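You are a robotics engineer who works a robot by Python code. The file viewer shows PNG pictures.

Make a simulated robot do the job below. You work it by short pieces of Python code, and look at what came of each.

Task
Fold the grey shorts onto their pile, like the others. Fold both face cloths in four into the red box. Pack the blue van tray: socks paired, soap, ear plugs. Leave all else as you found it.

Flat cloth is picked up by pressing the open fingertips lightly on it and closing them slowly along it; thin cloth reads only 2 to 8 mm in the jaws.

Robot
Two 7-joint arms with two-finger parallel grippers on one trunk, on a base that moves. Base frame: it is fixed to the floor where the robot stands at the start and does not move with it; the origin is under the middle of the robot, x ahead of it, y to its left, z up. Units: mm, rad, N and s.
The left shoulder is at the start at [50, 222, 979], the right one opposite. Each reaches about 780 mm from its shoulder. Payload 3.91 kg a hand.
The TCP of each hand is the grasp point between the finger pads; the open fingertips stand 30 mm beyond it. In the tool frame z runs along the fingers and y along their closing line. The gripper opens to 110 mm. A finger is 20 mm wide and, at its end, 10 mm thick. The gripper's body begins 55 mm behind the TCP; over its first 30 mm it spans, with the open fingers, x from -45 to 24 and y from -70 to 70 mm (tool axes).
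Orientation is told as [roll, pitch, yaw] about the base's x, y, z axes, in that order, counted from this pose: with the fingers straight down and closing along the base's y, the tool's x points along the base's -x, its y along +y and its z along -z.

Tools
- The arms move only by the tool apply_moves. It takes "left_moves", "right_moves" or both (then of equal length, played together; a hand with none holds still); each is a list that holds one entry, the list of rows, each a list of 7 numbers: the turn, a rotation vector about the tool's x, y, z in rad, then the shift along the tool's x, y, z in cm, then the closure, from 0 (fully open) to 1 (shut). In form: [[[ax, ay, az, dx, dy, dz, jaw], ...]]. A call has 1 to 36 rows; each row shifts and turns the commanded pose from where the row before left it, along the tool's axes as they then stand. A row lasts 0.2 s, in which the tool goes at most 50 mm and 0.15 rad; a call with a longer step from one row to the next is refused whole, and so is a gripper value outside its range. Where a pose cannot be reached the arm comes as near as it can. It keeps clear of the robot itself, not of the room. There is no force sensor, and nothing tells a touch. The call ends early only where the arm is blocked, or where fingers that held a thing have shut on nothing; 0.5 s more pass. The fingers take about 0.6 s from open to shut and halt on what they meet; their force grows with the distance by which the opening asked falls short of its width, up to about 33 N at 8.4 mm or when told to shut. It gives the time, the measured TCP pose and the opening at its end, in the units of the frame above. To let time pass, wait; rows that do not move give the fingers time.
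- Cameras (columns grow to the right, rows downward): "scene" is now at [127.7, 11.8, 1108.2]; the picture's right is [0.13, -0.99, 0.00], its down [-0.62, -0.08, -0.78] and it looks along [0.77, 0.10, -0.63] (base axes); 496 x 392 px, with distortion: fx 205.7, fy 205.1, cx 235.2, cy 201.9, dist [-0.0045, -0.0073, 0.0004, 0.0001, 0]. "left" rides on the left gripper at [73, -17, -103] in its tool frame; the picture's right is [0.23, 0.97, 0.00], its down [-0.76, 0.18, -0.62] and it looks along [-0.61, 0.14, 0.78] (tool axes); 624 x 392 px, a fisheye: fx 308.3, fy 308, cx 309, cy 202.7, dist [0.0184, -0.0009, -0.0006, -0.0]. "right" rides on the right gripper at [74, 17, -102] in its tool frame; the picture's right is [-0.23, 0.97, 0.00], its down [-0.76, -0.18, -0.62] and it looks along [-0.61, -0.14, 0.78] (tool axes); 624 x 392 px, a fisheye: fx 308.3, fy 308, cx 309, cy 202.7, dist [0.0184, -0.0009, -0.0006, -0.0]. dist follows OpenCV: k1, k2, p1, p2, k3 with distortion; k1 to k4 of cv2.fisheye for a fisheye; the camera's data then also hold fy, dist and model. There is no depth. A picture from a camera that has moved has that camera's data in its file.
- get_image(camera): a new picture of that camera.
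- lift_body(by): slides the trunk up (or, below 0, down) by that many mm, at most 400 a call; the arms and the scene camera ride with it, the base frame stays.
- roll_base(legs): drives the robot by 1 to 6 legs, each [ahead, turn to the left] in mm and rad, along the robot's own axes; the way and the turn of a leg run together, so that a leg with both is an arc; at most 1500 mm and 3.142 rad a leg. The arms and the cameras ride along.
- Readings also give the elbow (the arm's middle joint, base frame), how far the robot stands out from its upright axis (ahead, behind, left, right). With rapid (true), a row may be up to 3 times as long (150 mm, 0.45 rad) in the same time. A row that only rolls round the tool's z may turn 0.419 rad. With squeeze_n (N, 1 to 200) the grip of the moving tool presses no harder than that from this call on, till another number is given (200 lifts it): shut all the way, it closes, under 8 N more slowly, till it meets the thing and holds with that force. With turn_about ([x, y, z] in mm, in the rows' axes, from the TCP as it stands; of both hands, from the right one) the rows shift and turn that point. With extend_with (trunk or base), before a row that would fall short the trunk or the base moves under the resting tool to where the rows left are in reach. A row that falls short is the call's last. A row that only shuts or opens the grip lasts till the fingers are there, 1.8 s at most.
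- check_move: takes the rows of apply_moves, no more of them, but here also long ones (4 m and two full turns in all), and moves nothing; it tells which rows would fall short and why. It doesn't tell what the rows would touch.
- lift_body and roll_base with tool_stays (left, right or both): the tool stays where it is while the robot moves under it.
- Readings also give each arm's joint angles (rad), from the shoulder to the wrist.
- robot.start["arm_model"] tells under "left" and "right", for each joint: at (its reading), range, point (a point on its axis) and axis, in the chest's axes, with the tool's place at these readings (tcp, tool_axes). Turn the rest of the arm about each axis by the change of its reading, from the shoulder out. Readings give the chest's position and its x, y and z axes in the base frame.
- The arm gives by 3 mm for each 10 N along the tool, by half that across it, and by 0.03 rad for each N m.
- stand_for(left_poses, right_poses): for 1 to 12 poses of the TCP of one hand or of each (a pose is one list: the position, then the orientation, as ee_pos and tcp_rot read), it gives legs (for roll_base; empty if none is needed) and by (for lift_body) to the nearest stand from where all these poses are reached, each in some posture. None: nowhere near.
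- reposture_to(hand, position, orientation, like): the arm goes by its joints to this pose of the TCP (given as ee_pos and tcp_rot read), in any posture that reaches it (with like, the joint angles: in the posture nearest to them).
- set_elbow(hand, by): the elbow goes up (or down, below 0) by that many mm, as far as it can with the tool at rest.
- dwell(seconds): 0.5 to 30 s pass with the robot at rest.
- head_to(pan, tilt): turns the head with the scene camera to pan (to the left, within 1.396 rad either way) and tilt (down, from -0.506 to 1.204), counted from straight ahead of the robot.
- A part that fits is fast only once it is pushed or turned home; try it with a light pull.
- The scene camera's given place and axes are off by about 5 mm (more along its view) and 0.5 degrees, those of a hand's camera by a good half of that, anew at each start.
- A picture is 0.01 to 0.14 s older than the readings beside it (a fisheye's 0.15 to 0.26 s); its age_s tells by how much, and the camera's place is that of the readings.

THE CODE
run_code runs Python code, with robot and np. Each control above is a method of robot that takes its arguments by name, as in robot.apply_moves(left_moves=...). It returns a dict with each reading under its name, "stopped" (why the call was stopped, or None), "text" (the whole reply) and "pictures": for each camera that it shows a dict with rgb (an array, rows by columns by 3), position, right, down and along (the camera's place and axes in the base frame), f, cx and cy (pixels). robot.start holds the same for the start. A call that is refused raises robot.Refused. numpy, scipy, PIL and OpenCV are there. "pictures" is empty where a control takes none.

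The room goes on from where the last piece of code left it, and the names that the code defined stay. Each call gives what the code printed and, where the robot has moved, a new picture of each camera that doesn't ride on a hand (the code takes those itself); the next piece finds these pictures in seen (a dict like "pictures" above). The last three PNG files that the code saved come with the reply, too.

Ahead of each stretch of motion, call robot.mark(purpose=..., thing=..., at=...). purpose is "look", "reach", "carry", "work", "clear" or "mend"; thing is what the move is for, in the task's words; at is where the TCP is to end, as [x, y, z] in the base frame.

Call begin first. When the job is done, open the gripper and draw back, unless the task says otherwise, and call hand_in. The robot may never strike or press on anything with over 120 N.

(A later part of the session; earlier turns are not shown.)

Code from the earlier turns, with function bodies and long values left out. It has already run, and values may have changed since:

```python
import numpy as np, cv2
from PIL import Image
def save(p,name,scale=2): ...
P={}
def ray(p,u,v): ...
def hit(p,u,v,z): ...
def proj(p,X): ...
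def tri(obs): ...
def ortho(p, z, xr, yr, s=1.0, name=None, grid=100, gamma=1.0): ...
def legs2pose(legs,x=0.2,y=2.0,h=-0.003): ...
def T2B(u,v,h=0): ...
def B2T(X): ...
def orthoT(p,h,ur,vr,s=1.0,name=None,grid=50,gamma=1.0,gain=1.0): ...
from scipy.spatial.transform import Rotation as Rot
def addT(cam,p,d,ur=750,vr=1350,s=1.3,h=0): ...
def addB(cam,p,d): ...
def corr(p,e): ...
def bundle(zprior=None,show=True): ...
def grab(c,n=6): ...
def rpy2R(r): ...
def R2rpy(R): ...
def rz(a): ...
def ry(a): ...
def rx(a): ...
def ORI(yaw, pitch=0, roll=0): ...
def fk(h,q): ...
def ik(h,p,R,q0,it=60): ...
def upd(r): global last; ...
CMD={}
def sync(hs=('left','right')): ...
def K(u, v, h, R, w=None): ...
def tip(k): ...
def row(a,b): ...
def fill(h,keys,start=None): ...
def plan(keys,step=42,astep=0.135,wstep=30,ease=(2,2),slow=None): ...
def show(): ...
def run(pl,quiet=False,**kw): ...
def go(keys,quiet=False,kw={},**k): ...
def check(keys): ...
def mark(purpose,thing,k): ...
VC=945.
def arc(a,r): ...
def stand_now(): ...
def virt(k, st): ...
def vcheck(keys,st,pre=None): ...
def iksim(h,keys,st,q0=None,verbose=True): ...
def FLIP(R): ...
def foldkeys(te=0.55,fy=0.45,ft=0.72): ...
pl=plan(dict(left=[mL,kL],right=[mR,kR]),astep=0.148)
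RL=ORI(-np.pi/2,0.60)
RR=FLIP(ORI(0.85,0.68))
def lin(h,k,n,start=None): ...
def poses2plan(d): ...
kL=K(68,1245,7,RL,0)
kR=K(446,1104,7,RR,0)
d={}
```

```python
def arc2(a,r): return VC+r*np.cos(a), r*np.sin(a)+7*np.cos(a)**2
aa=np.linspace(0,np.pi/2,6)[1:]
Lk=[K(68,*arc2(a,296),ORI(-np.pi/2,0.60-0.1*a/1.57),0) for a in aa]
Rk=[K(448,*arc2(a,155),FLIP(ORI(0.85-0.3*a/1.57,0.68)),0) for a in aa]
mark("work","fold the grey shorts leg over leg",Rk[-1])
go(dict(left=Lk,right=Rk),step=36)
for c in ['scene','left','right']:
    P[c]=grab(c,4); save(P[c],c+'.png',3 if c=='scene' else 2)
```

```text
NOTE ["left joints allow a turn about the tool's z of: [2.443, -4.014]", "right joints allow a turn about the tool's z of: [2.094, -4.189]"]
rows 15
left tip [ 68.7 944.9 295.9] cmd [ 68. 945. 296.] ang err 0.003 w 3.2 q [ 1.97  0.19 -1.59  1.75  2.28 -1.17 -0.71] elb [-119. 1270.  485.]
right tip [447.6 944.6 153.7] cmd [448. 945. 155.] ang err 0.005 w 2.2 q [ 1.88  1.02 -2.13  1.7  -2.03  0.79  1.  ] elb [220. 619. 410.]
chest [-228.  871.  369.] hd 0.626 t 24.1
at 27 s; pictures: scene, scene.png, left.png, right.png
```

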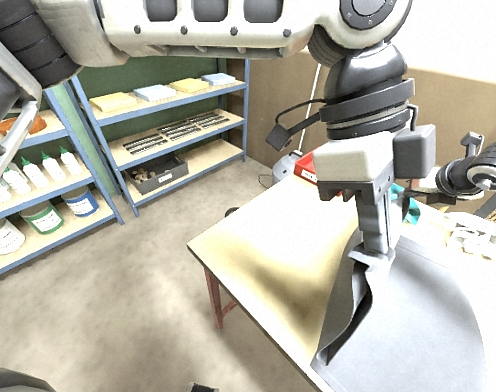

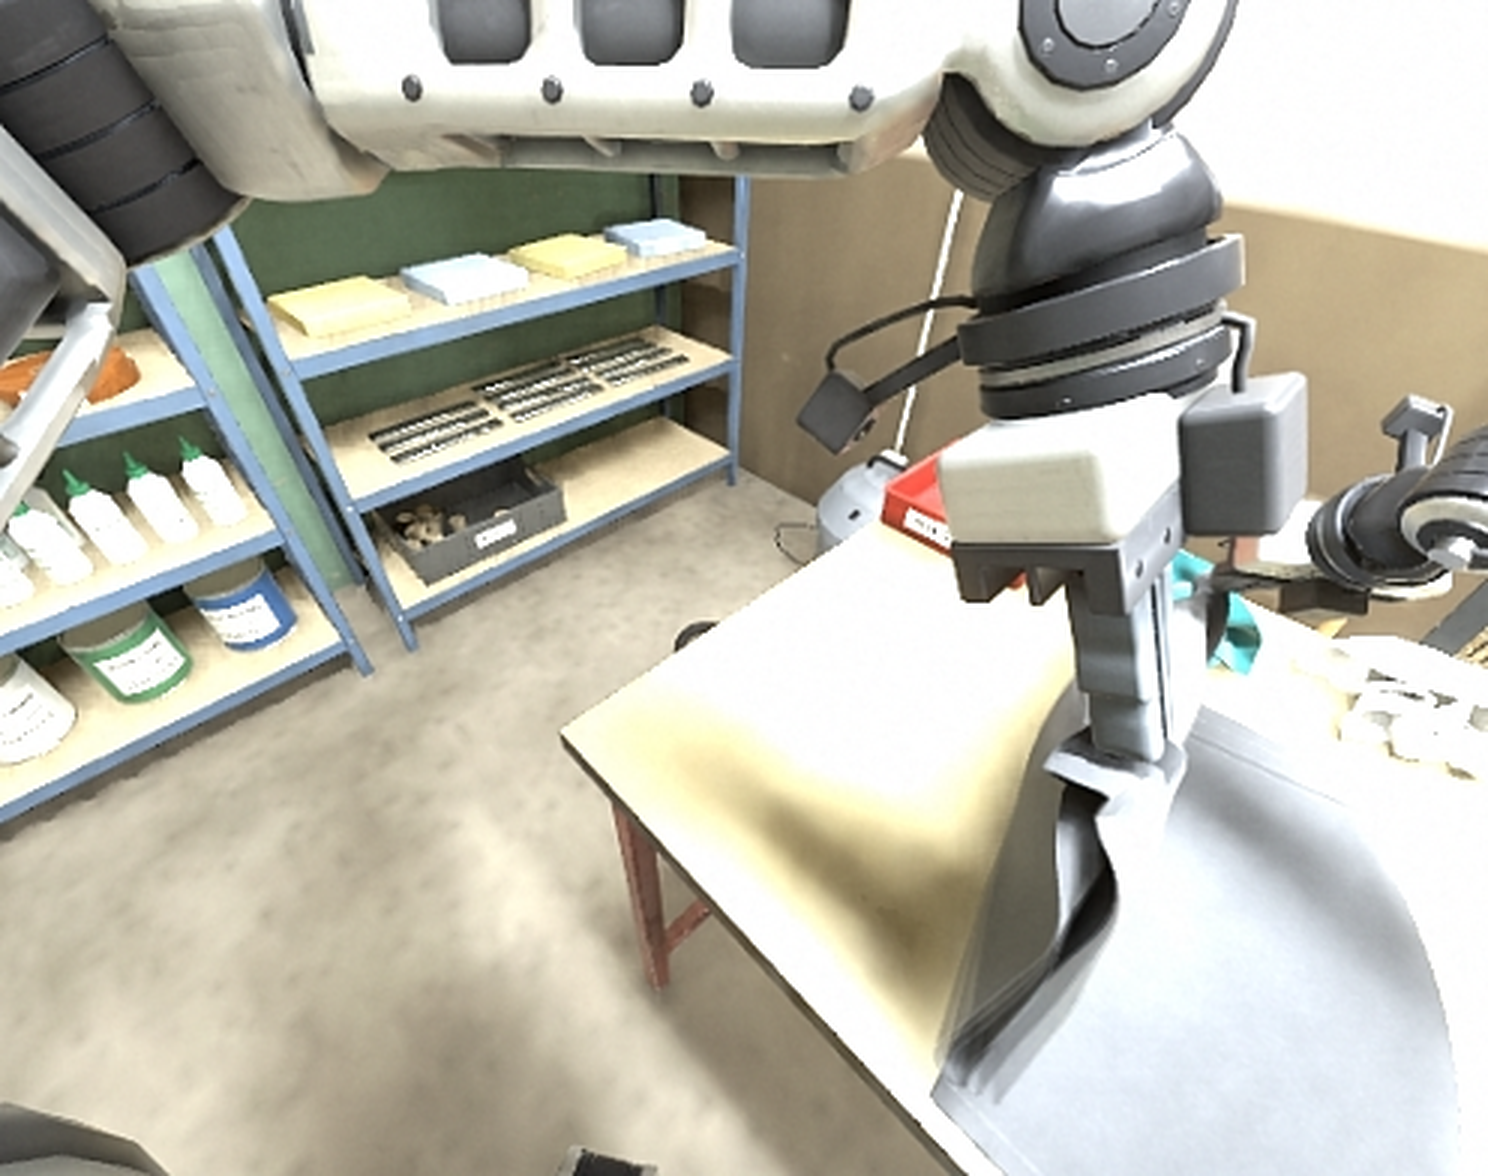

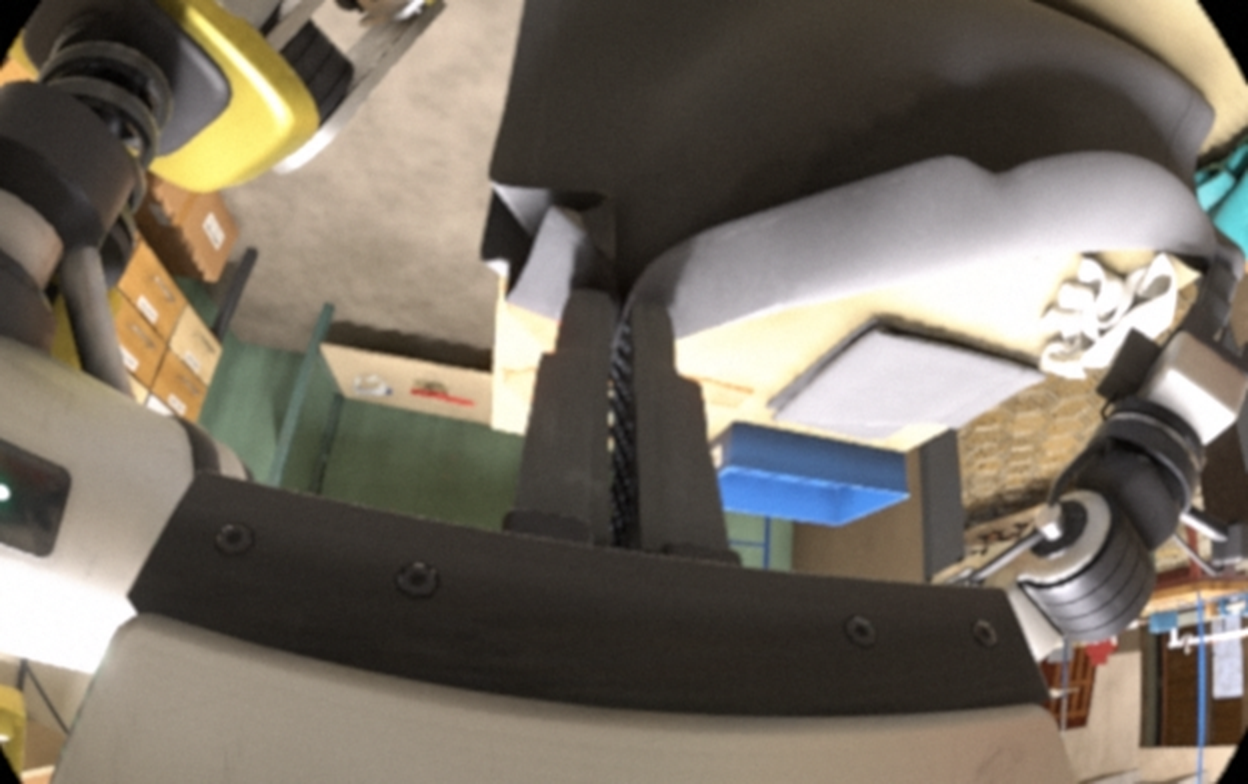

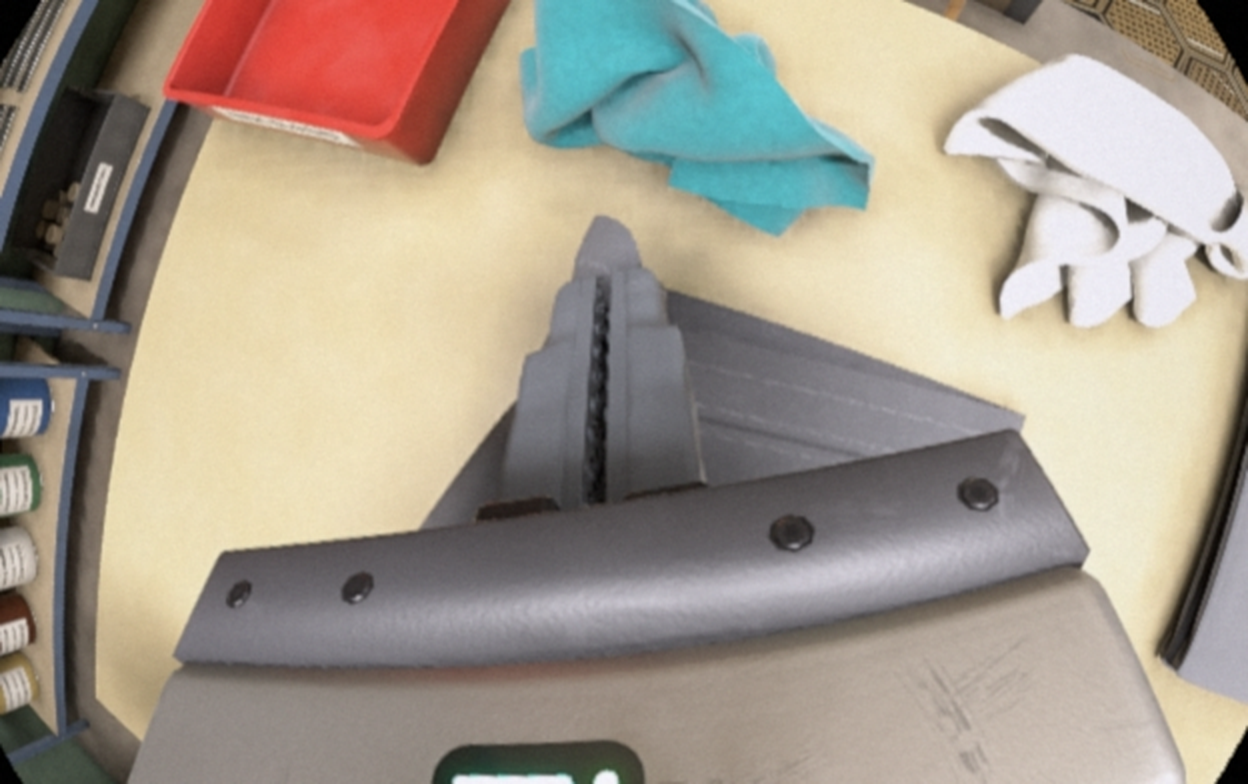

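```python
Pap=dict(P)
mark("work","fold the grey shorts leg over leg",CMD['right'])
r=robot.roll_base(legs=[[0,-0.62]],tool_stays="both"); upd(r); print(r['stopped']); show(); sync()
r=robot.head_to(pan=-0.1,tilt=0.95); upd(r)
for c in ['scene','left','right']:
    P[c]=grab(c,4)
save(P['scene'],'scene.png',3)
def keys2(te,rn=296,rf=155):
    aa=np.linspace(np.pi/2,np.pi,6)[1:]
    Lk=[K(68,*arc2(a,rn),ORI(-np.pi/2,t),0) for a,t in zip(aa,te)]
    Rk=[K(448,*arc2(a,rf),FLIP(ORI(0.55+0.35*(a-1.57)/1.57,0.68+0.12*(a-1.57)/1.57)),0) for a in aa]
    return Lk,Rk
for te in ([.3,.15,.1,.1,.1],[.3,.2,.2,.2,.2],[.35,.3,.3,.3,.3],[.4]*5):
    Lk,Rk=keys2(te); print(te); check(dict(left=Lk,right=Rk))
```

```text
None
left tip [ 68.  948.4 295.4] cmd [ 68. 945. 296.] ang err 0.006 w 3.2 q [ 2.17  0.94 -1.74  2.29  2.18 -1.11 -0.29] elb [ -27. 1326.  474.]
right tip [446.6 952.  153.7] cmd [448. 945. 155.] ang err 0.012 w 2.2 q [ 1.6  -0.03 -1.85  0.8  -1.6   0.75  0.39] elb [123. 683. 372.]
chest [-228.  871.  370.] hd 0.018 t 32.9
[0.3, 0.15, 0.1, 0.1, 0.1]
left hand would fall short: row 5 (row 5: the arm would meet the robot's body; short by 16.0 mm and 0.0 rad; no clear posture reaches the last pose from here; it does with the tool turned by [-0.175, -0.192, 0.017] rad about the base axes; with extend_with the robot looks for a place from which the rows are in reach)
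[0.3, 0.2, 0.2, 0.2, 0.2]
every row is in reach
[0.35, 0.3, 0.3, 0.3, 0.3]
every row is in reach
[0.4, 0.4, 0.4, 0.4, 0.4]
every row is in reach
at 34 s; pictures: scene, scene.png
```

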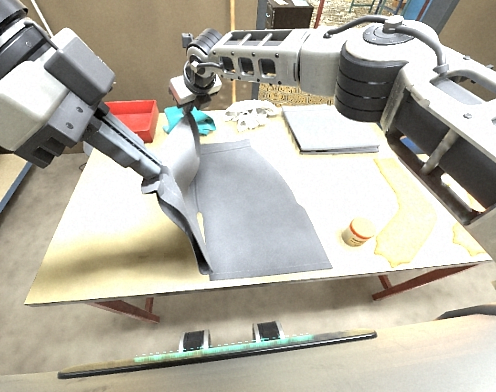

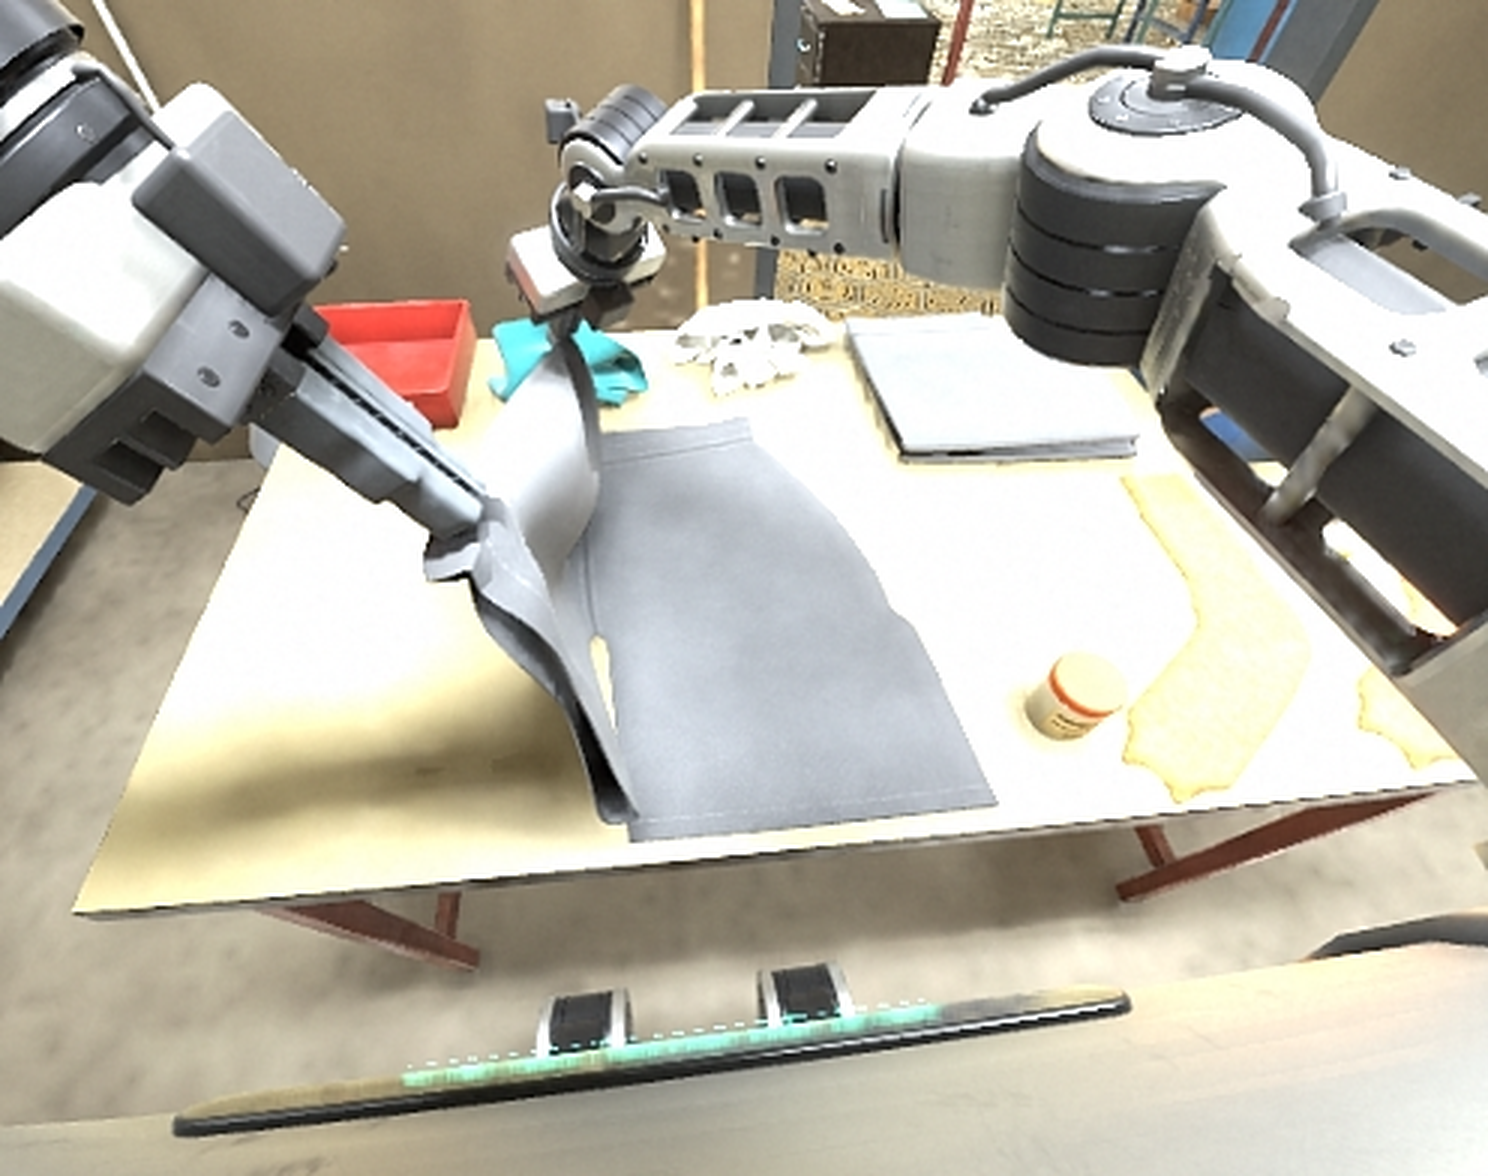

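```python
orthoT(P['scene'],2,(-50,720),(250,1320),1.4,'o1.png',gamma=2.5);
```

```text
at 34 s; pictures: o1.png
```

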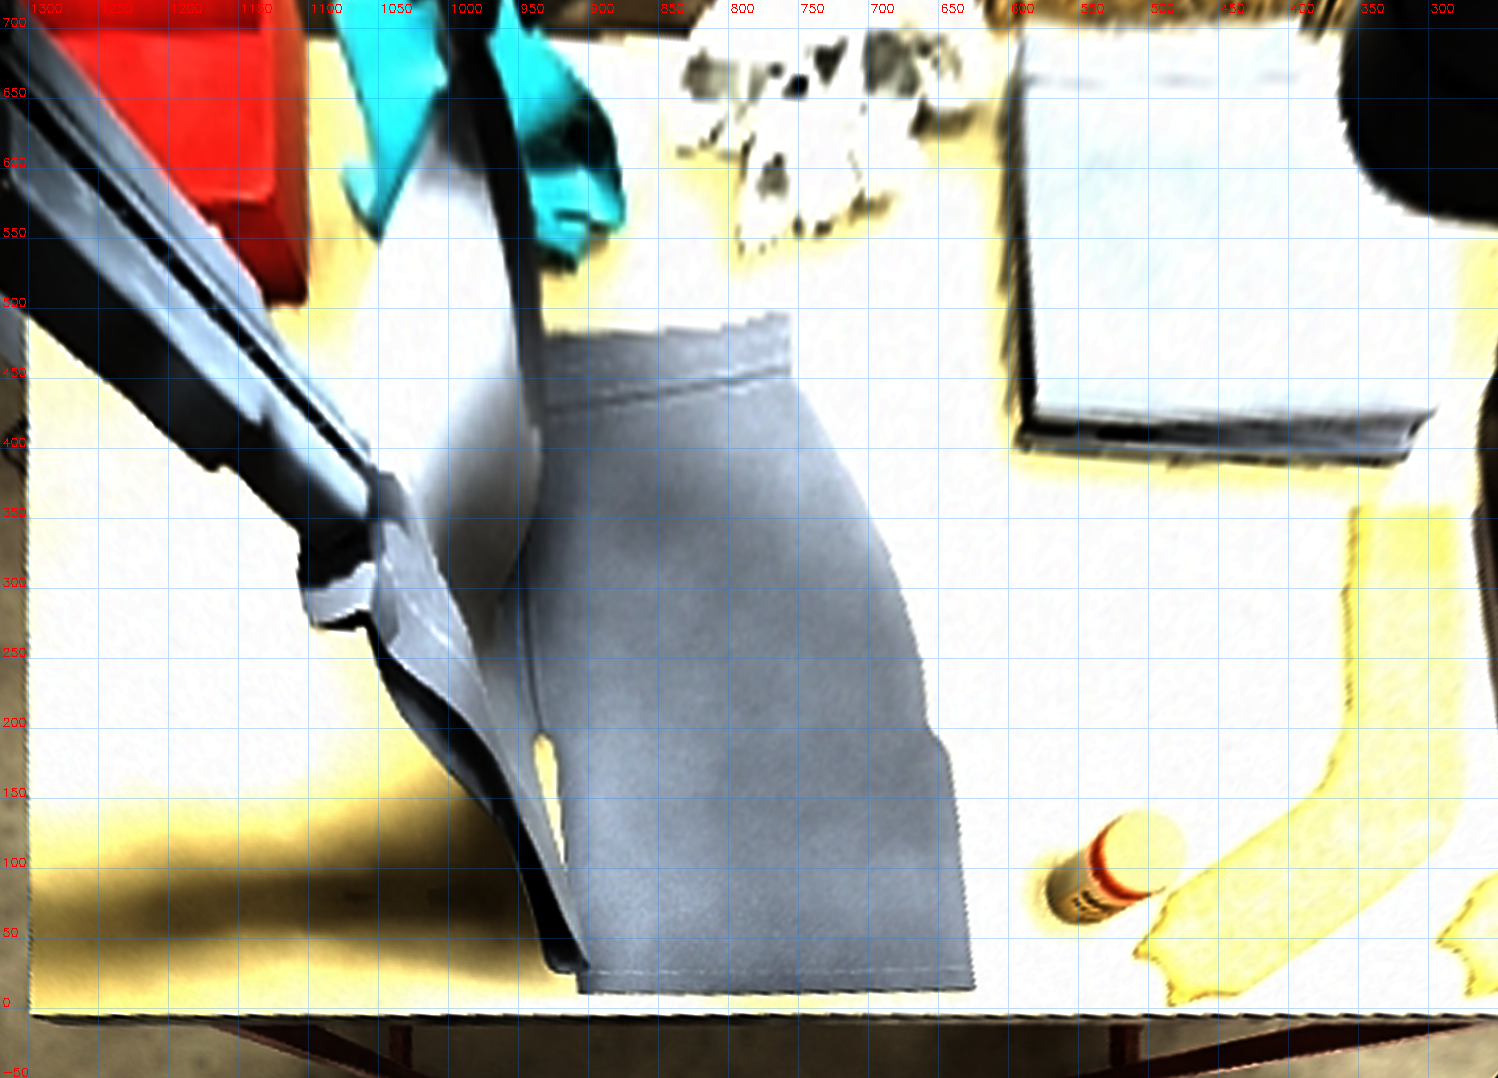

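```python
aa=np.linspace(np.pi/2,np.pi,6)[1:]
Lk=[K(69,942+300*np.cos(a),max(298*np.sin(a),22),ORI(-np.pi/2,t),0) for a,t in zip(aa,[.3,.2,.2,.2,.2])]
Rk=[K(448,950+160*np.cos(a),max(155*np.sin(a),22),FLIP(ORI(0.55+0.35*(a-1.57)/1.57,0.68+0.12*(a-1.57)/1.57)),0) for a in aa]
mark("work","fold the grey shorts leg over leg",Rk[-1])
pl=plan(dict(left=Lk,right=Rk),step=40)
r=robot.check_move(left_moves=[pl['left'][0]],right_moves=[pl['right'][0]]); print(r['text'])
if 'every row' in r['text']:
    run(pl)
    for c in ['scene','left','right']:
        P[c]=grab(c,4); save(P[c],c+'.png',3 if c=='scene' else 2)
```

```text
every row is in reach
NOTE ["left joints allow a turn about the tool's z of: [3.142, -2.967]", "right joints allow a turn about the tool's z of: [4.538, -2.094]"]
rows 14
left tip [ 69.2 642.   22.1] cmd [ 69. 642.  22.] ang err 0.005 w 3.2 q [ 1.4  -0.41 -1.88  1.25  1.47 -1.09  0.12] elb [ 81. 963. 319.]
right tip [448.2 790.1  21.8] cmd [448. 790.  22.] ang err 0.003 w 2.2 q [ 1.18  0.35 -1.48  0.75 -1.19  0.61 -0.84] elb [ 92. 570. 264.]
chest [-228.  871.  371.] hd 0.018 t 37.5
at 37 s; pictures: scene, scene.png, left.png, right.png
```

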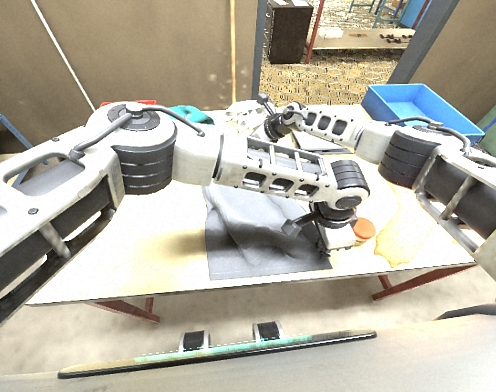

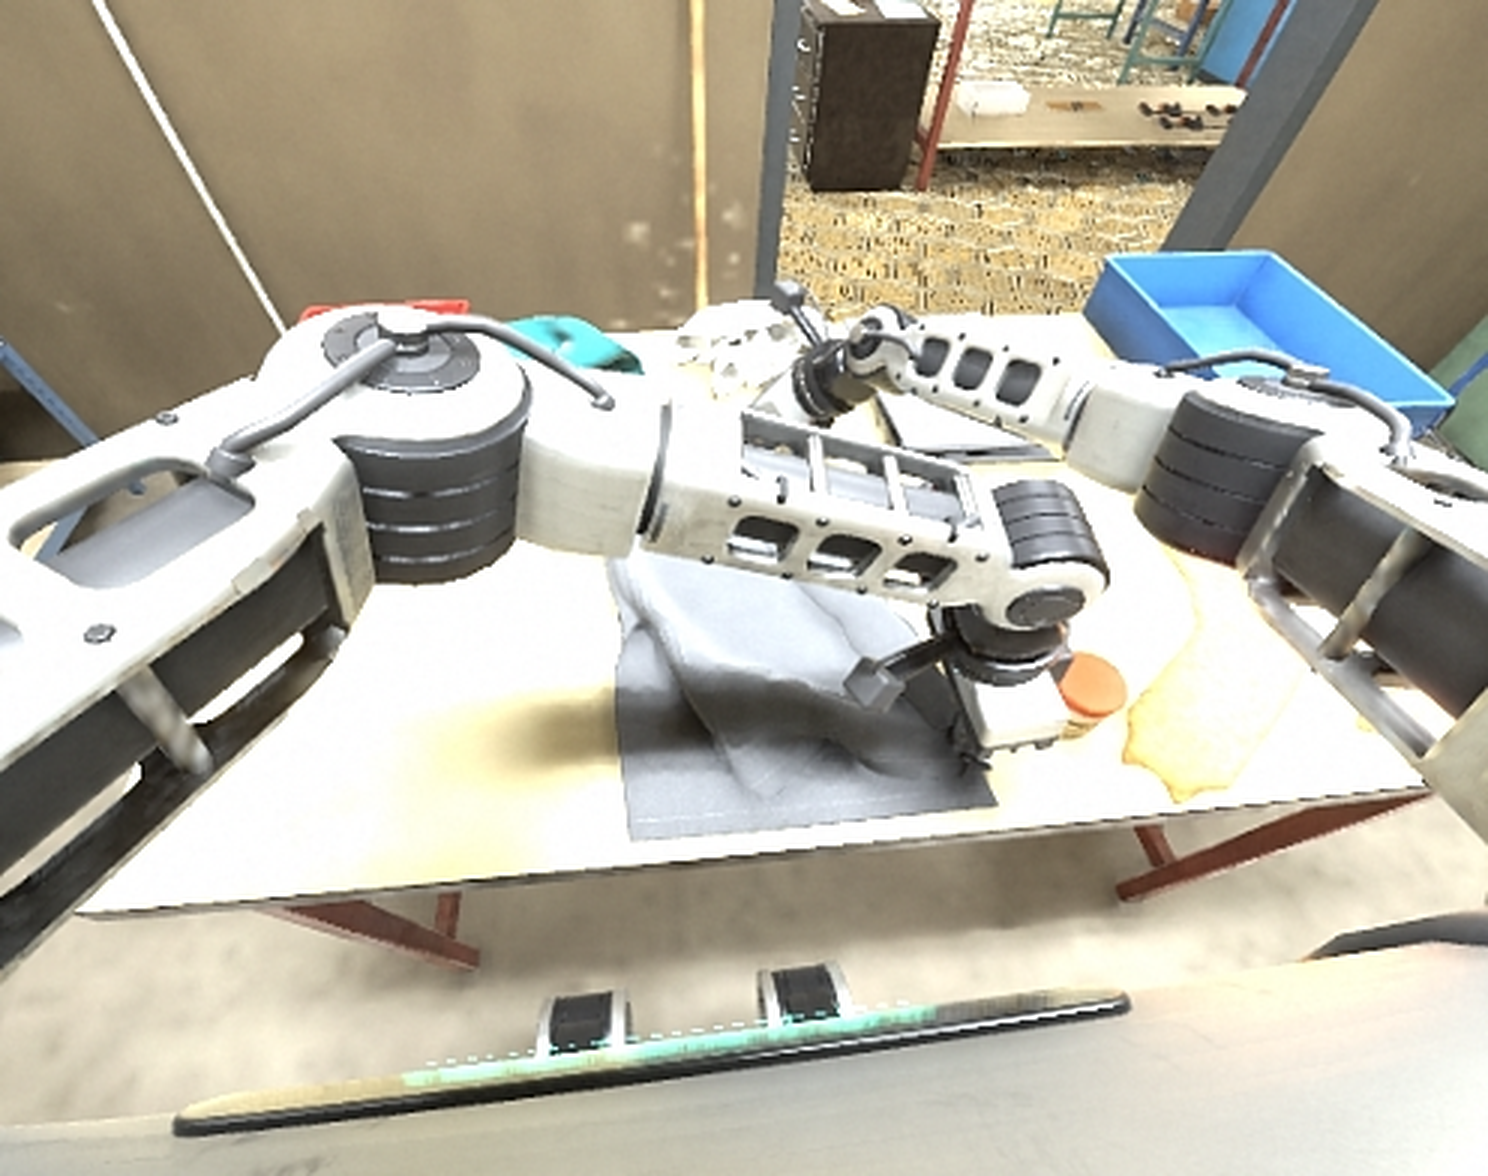

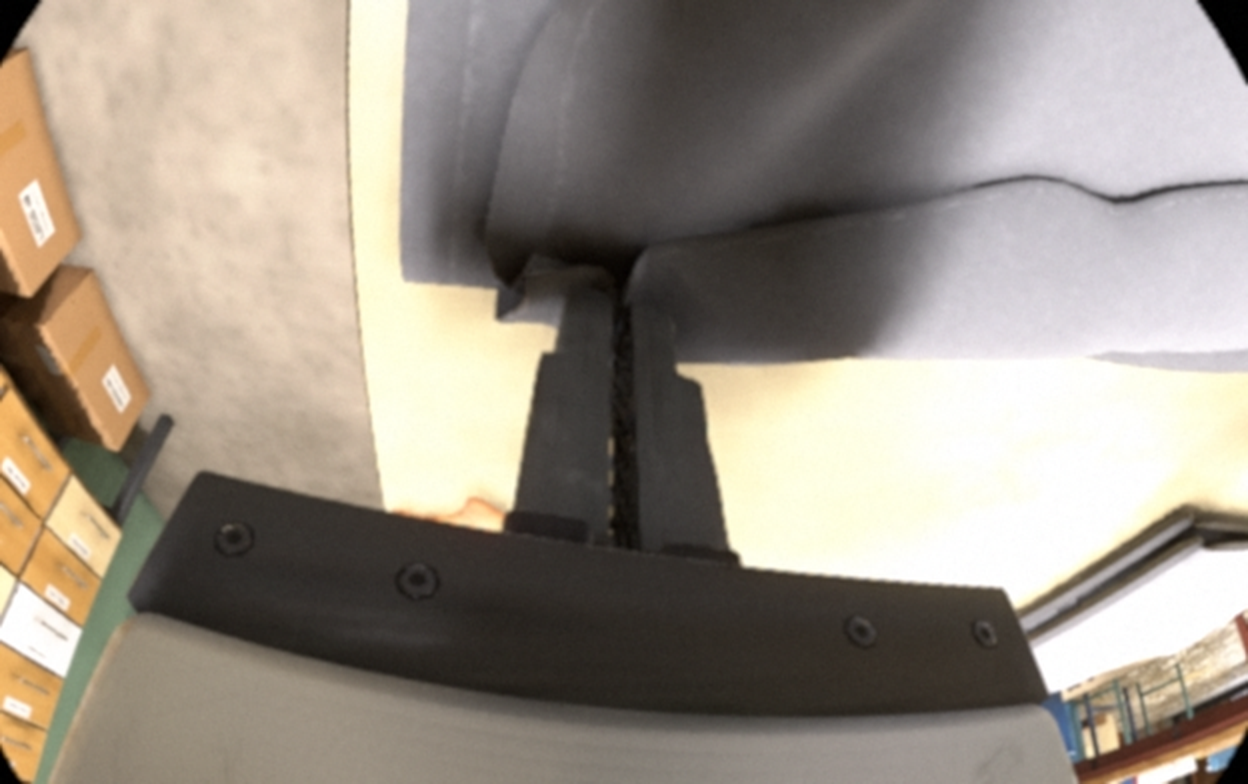

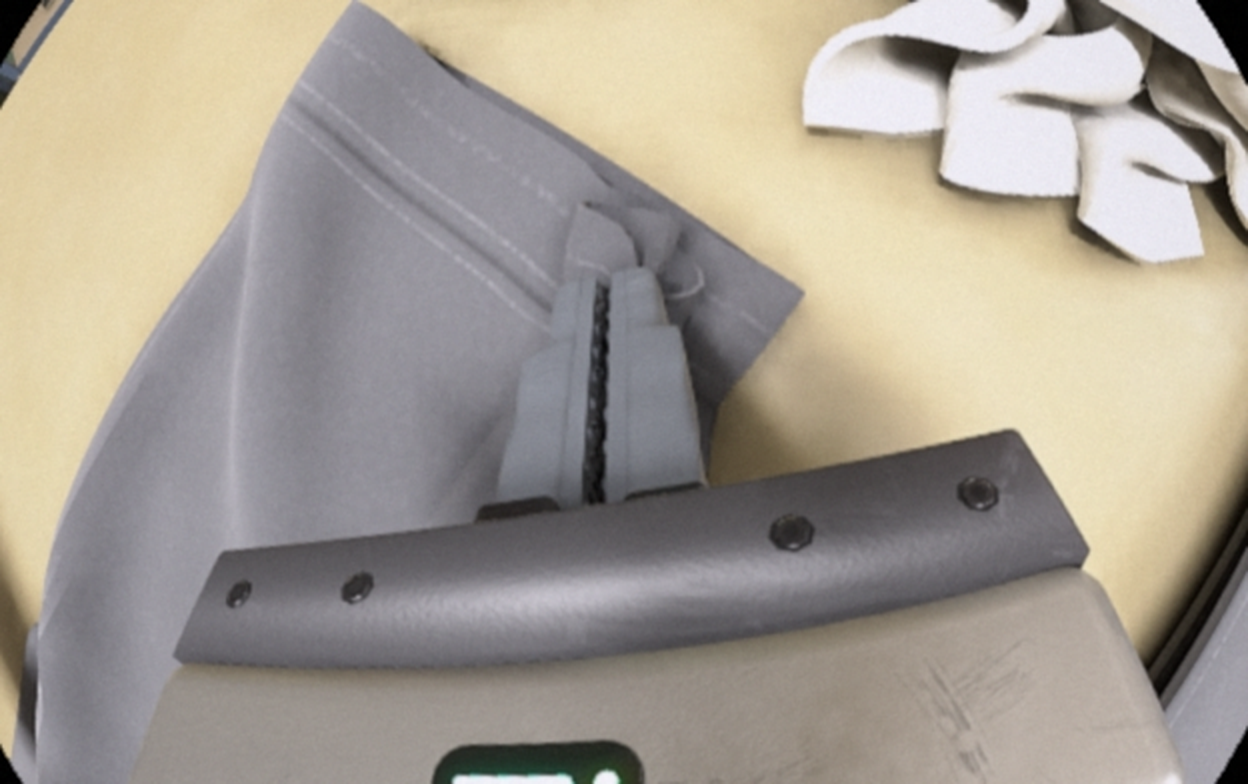

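```python
a=orthoT(P['scene'],8,(-50,560),(550,1050),1.6,gamma=1.5)
b=orthoT(P['right'],8,(-50,560),(550,1050),1.6,gamma=1.2)
c=orthoT(P['left'],8,(-50,560),(550,1050),1.6,gamma=1.0)
Image.fromarray(np.hstack([a,b])).save('o1.png'); Image.fromarray(c).save('o2.png')
im=Image.fromarray(P['scene']['rgb'][170:290,185:345]).resize((1280,960),Image.LANCZOS); im.save('o3.png')
```

```text
at 37 s; pictures: o1.png, o2.png, o3.png
```

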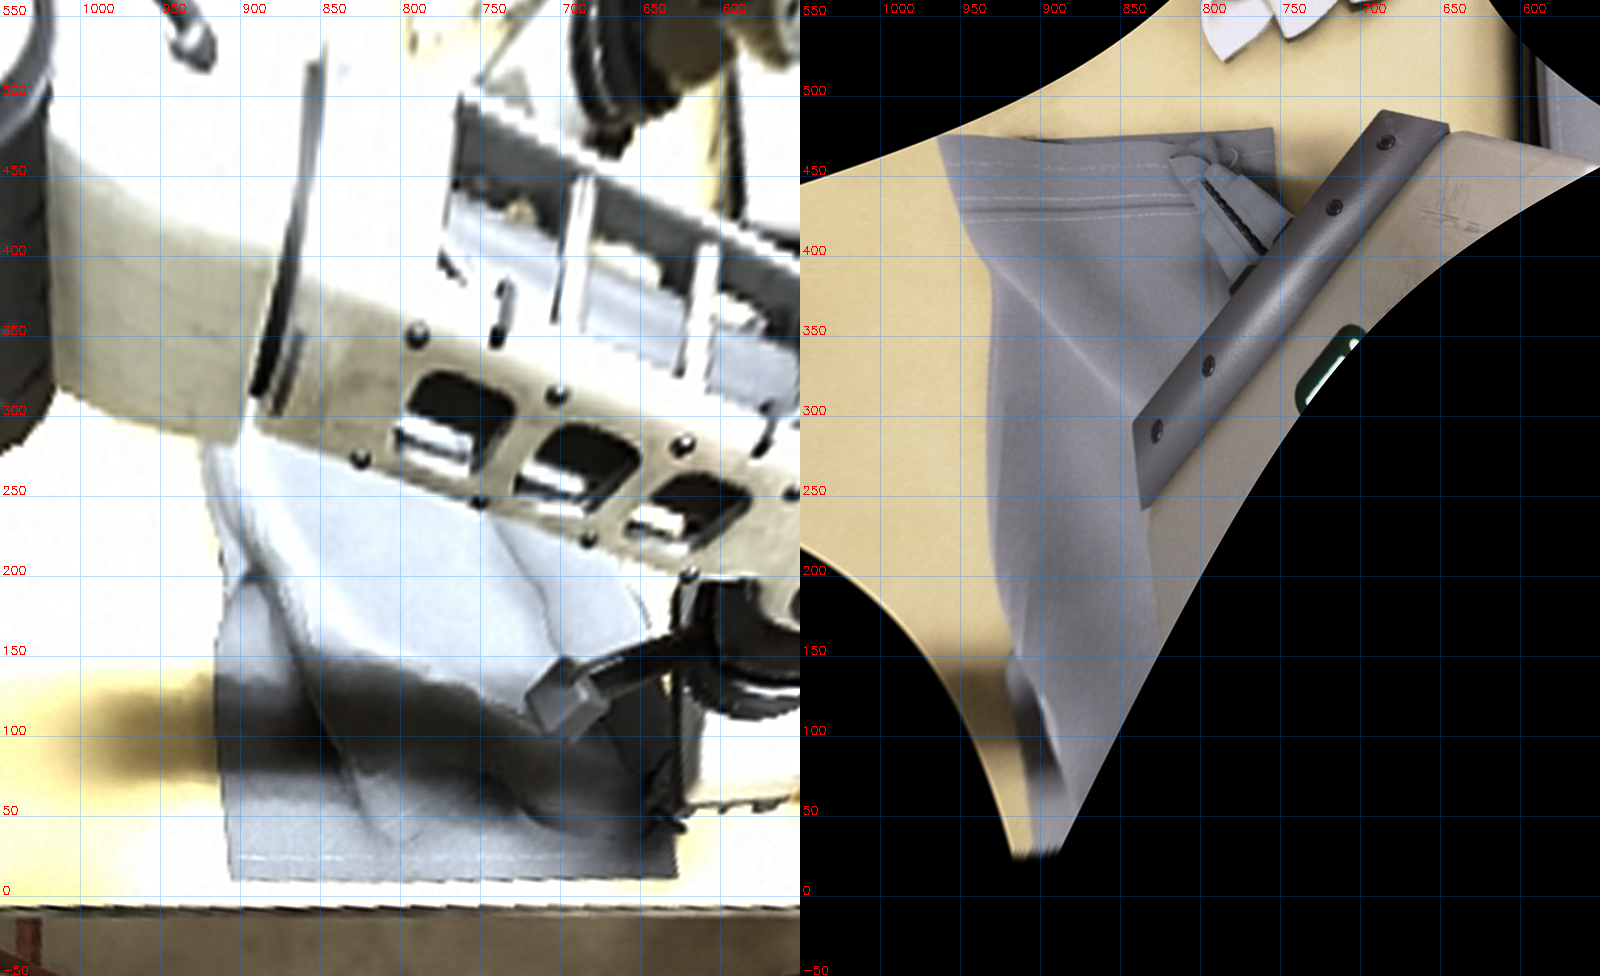

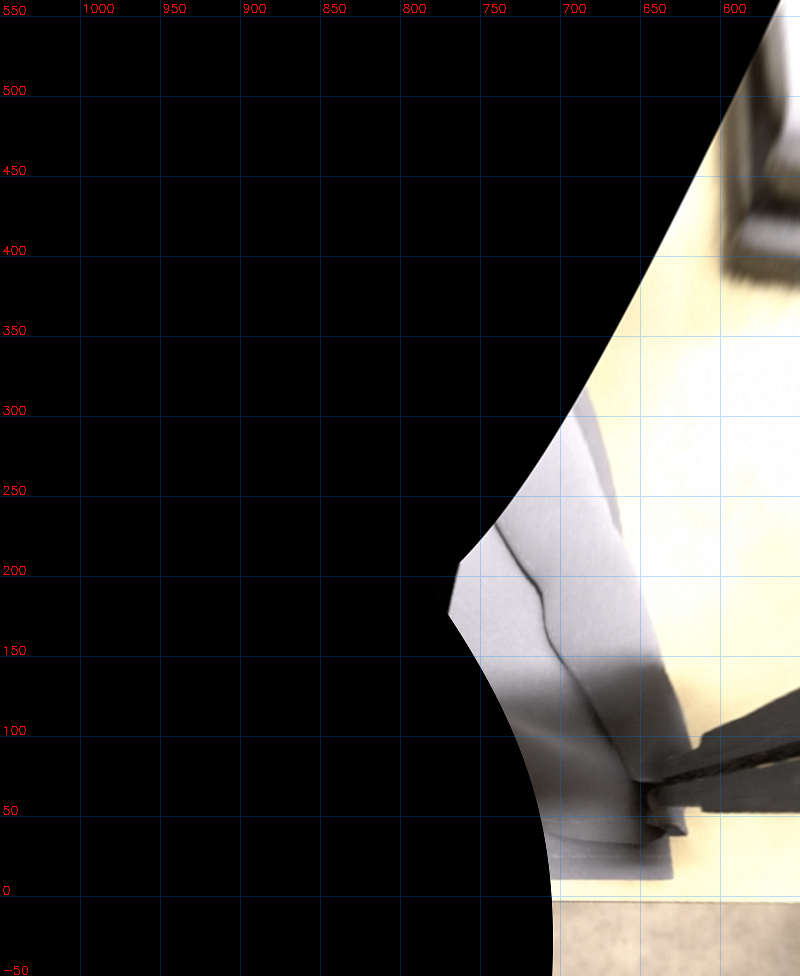

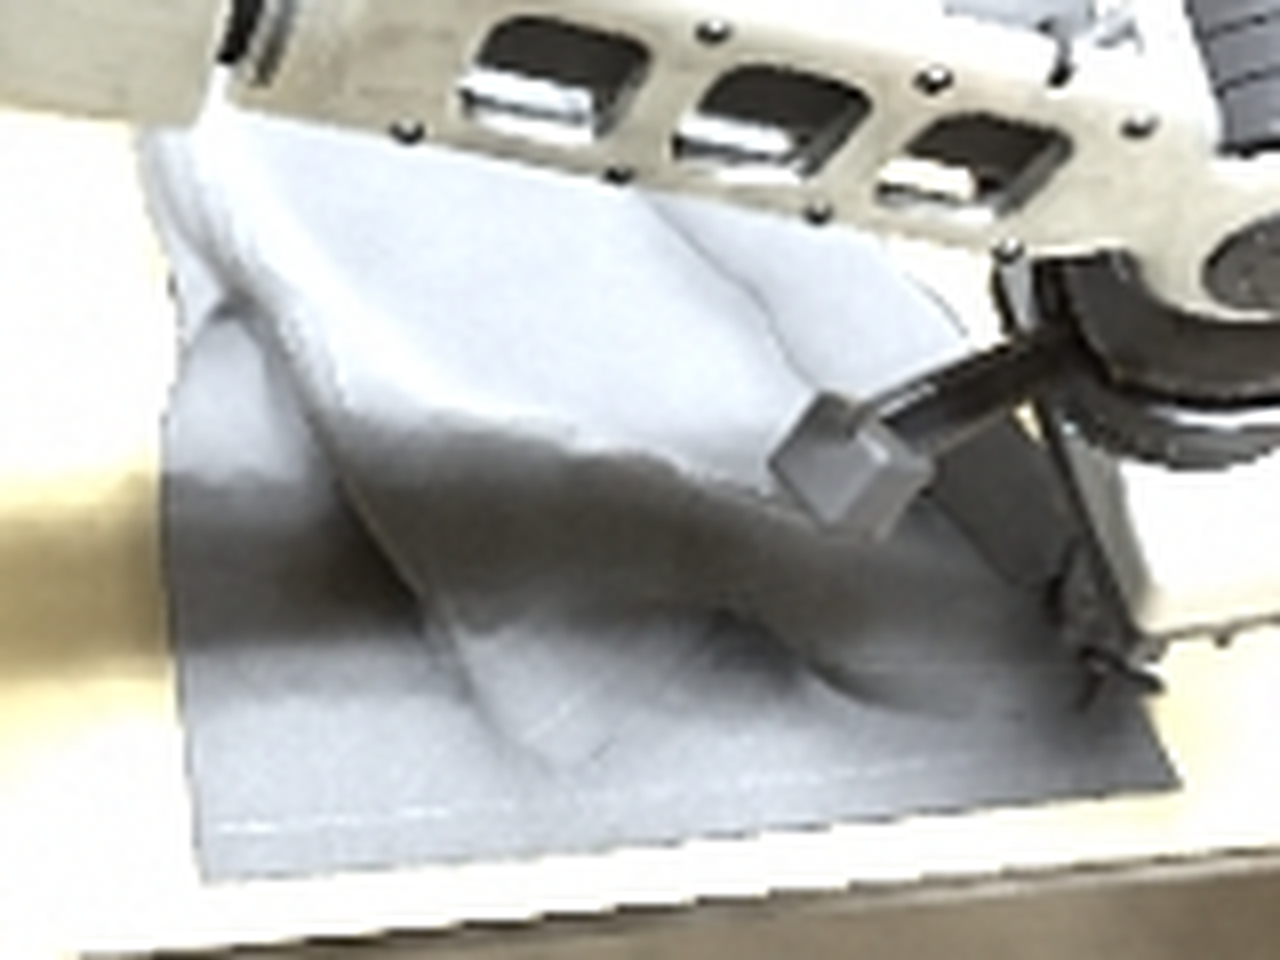

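```python
def nk(v,h,t): return K(68,v,h,ORI(-np.pi/2,t),0)
def fk_(v,h,y=0.85,t=0.78): return K(448,v,h,FLIP(ORI(y,t)),0)
Lk=[nk(700,85,.2),nk(800,175,.2),nk(945,290,.3)]
Rk=[fk_(795,30),fk_(830,70),fk_(952,160,0.55,0.72)]
mark("mend","the grey shorts' skewed upper leg",Rk[-1])
pl=plan(dict(left=Lk,right=Rk),step=42)
r=robot.check_move(left_moves=[pl['left'][0]],right_moves=[pl['right'][0]]); print(r['text'])
if 'every row' in r['text']:
    run(pl)
    for c in ['scene','left','right']:
        P[c]=grab(c,4); save(P[c],c+'.png',3 if c=='scene' else 2)
```

```text
every row is in reach
NOTE ["left joints allow a turn about the tool's z of: [3.142, -3.84]", "right joints allow a turn about the tool's z of: [2.443, -3.491]"]
rows 12
left tip [ 68.1 945.3 289.9] cmd [ 68. 945. 290.] ang err 0.003 w 3.2 q [ 1.86  0.77 -1.36  2.23  2.01 -1.46 -0.06] elb [  33. 1290.  439.]
right tip [447.9 951.8 160.5] cmd [448. 952. 160.] ang err 0.003 w 2.2 q [ 1.62 -0.   -1.87  0.86 -1.65  0.7   0.48] elb [123. 676. 378.]
chest [-228.  871.  370.] hd 0.018 t 40.4
at 43 s; pictures: scene, scene.png, left.png, right.png
```

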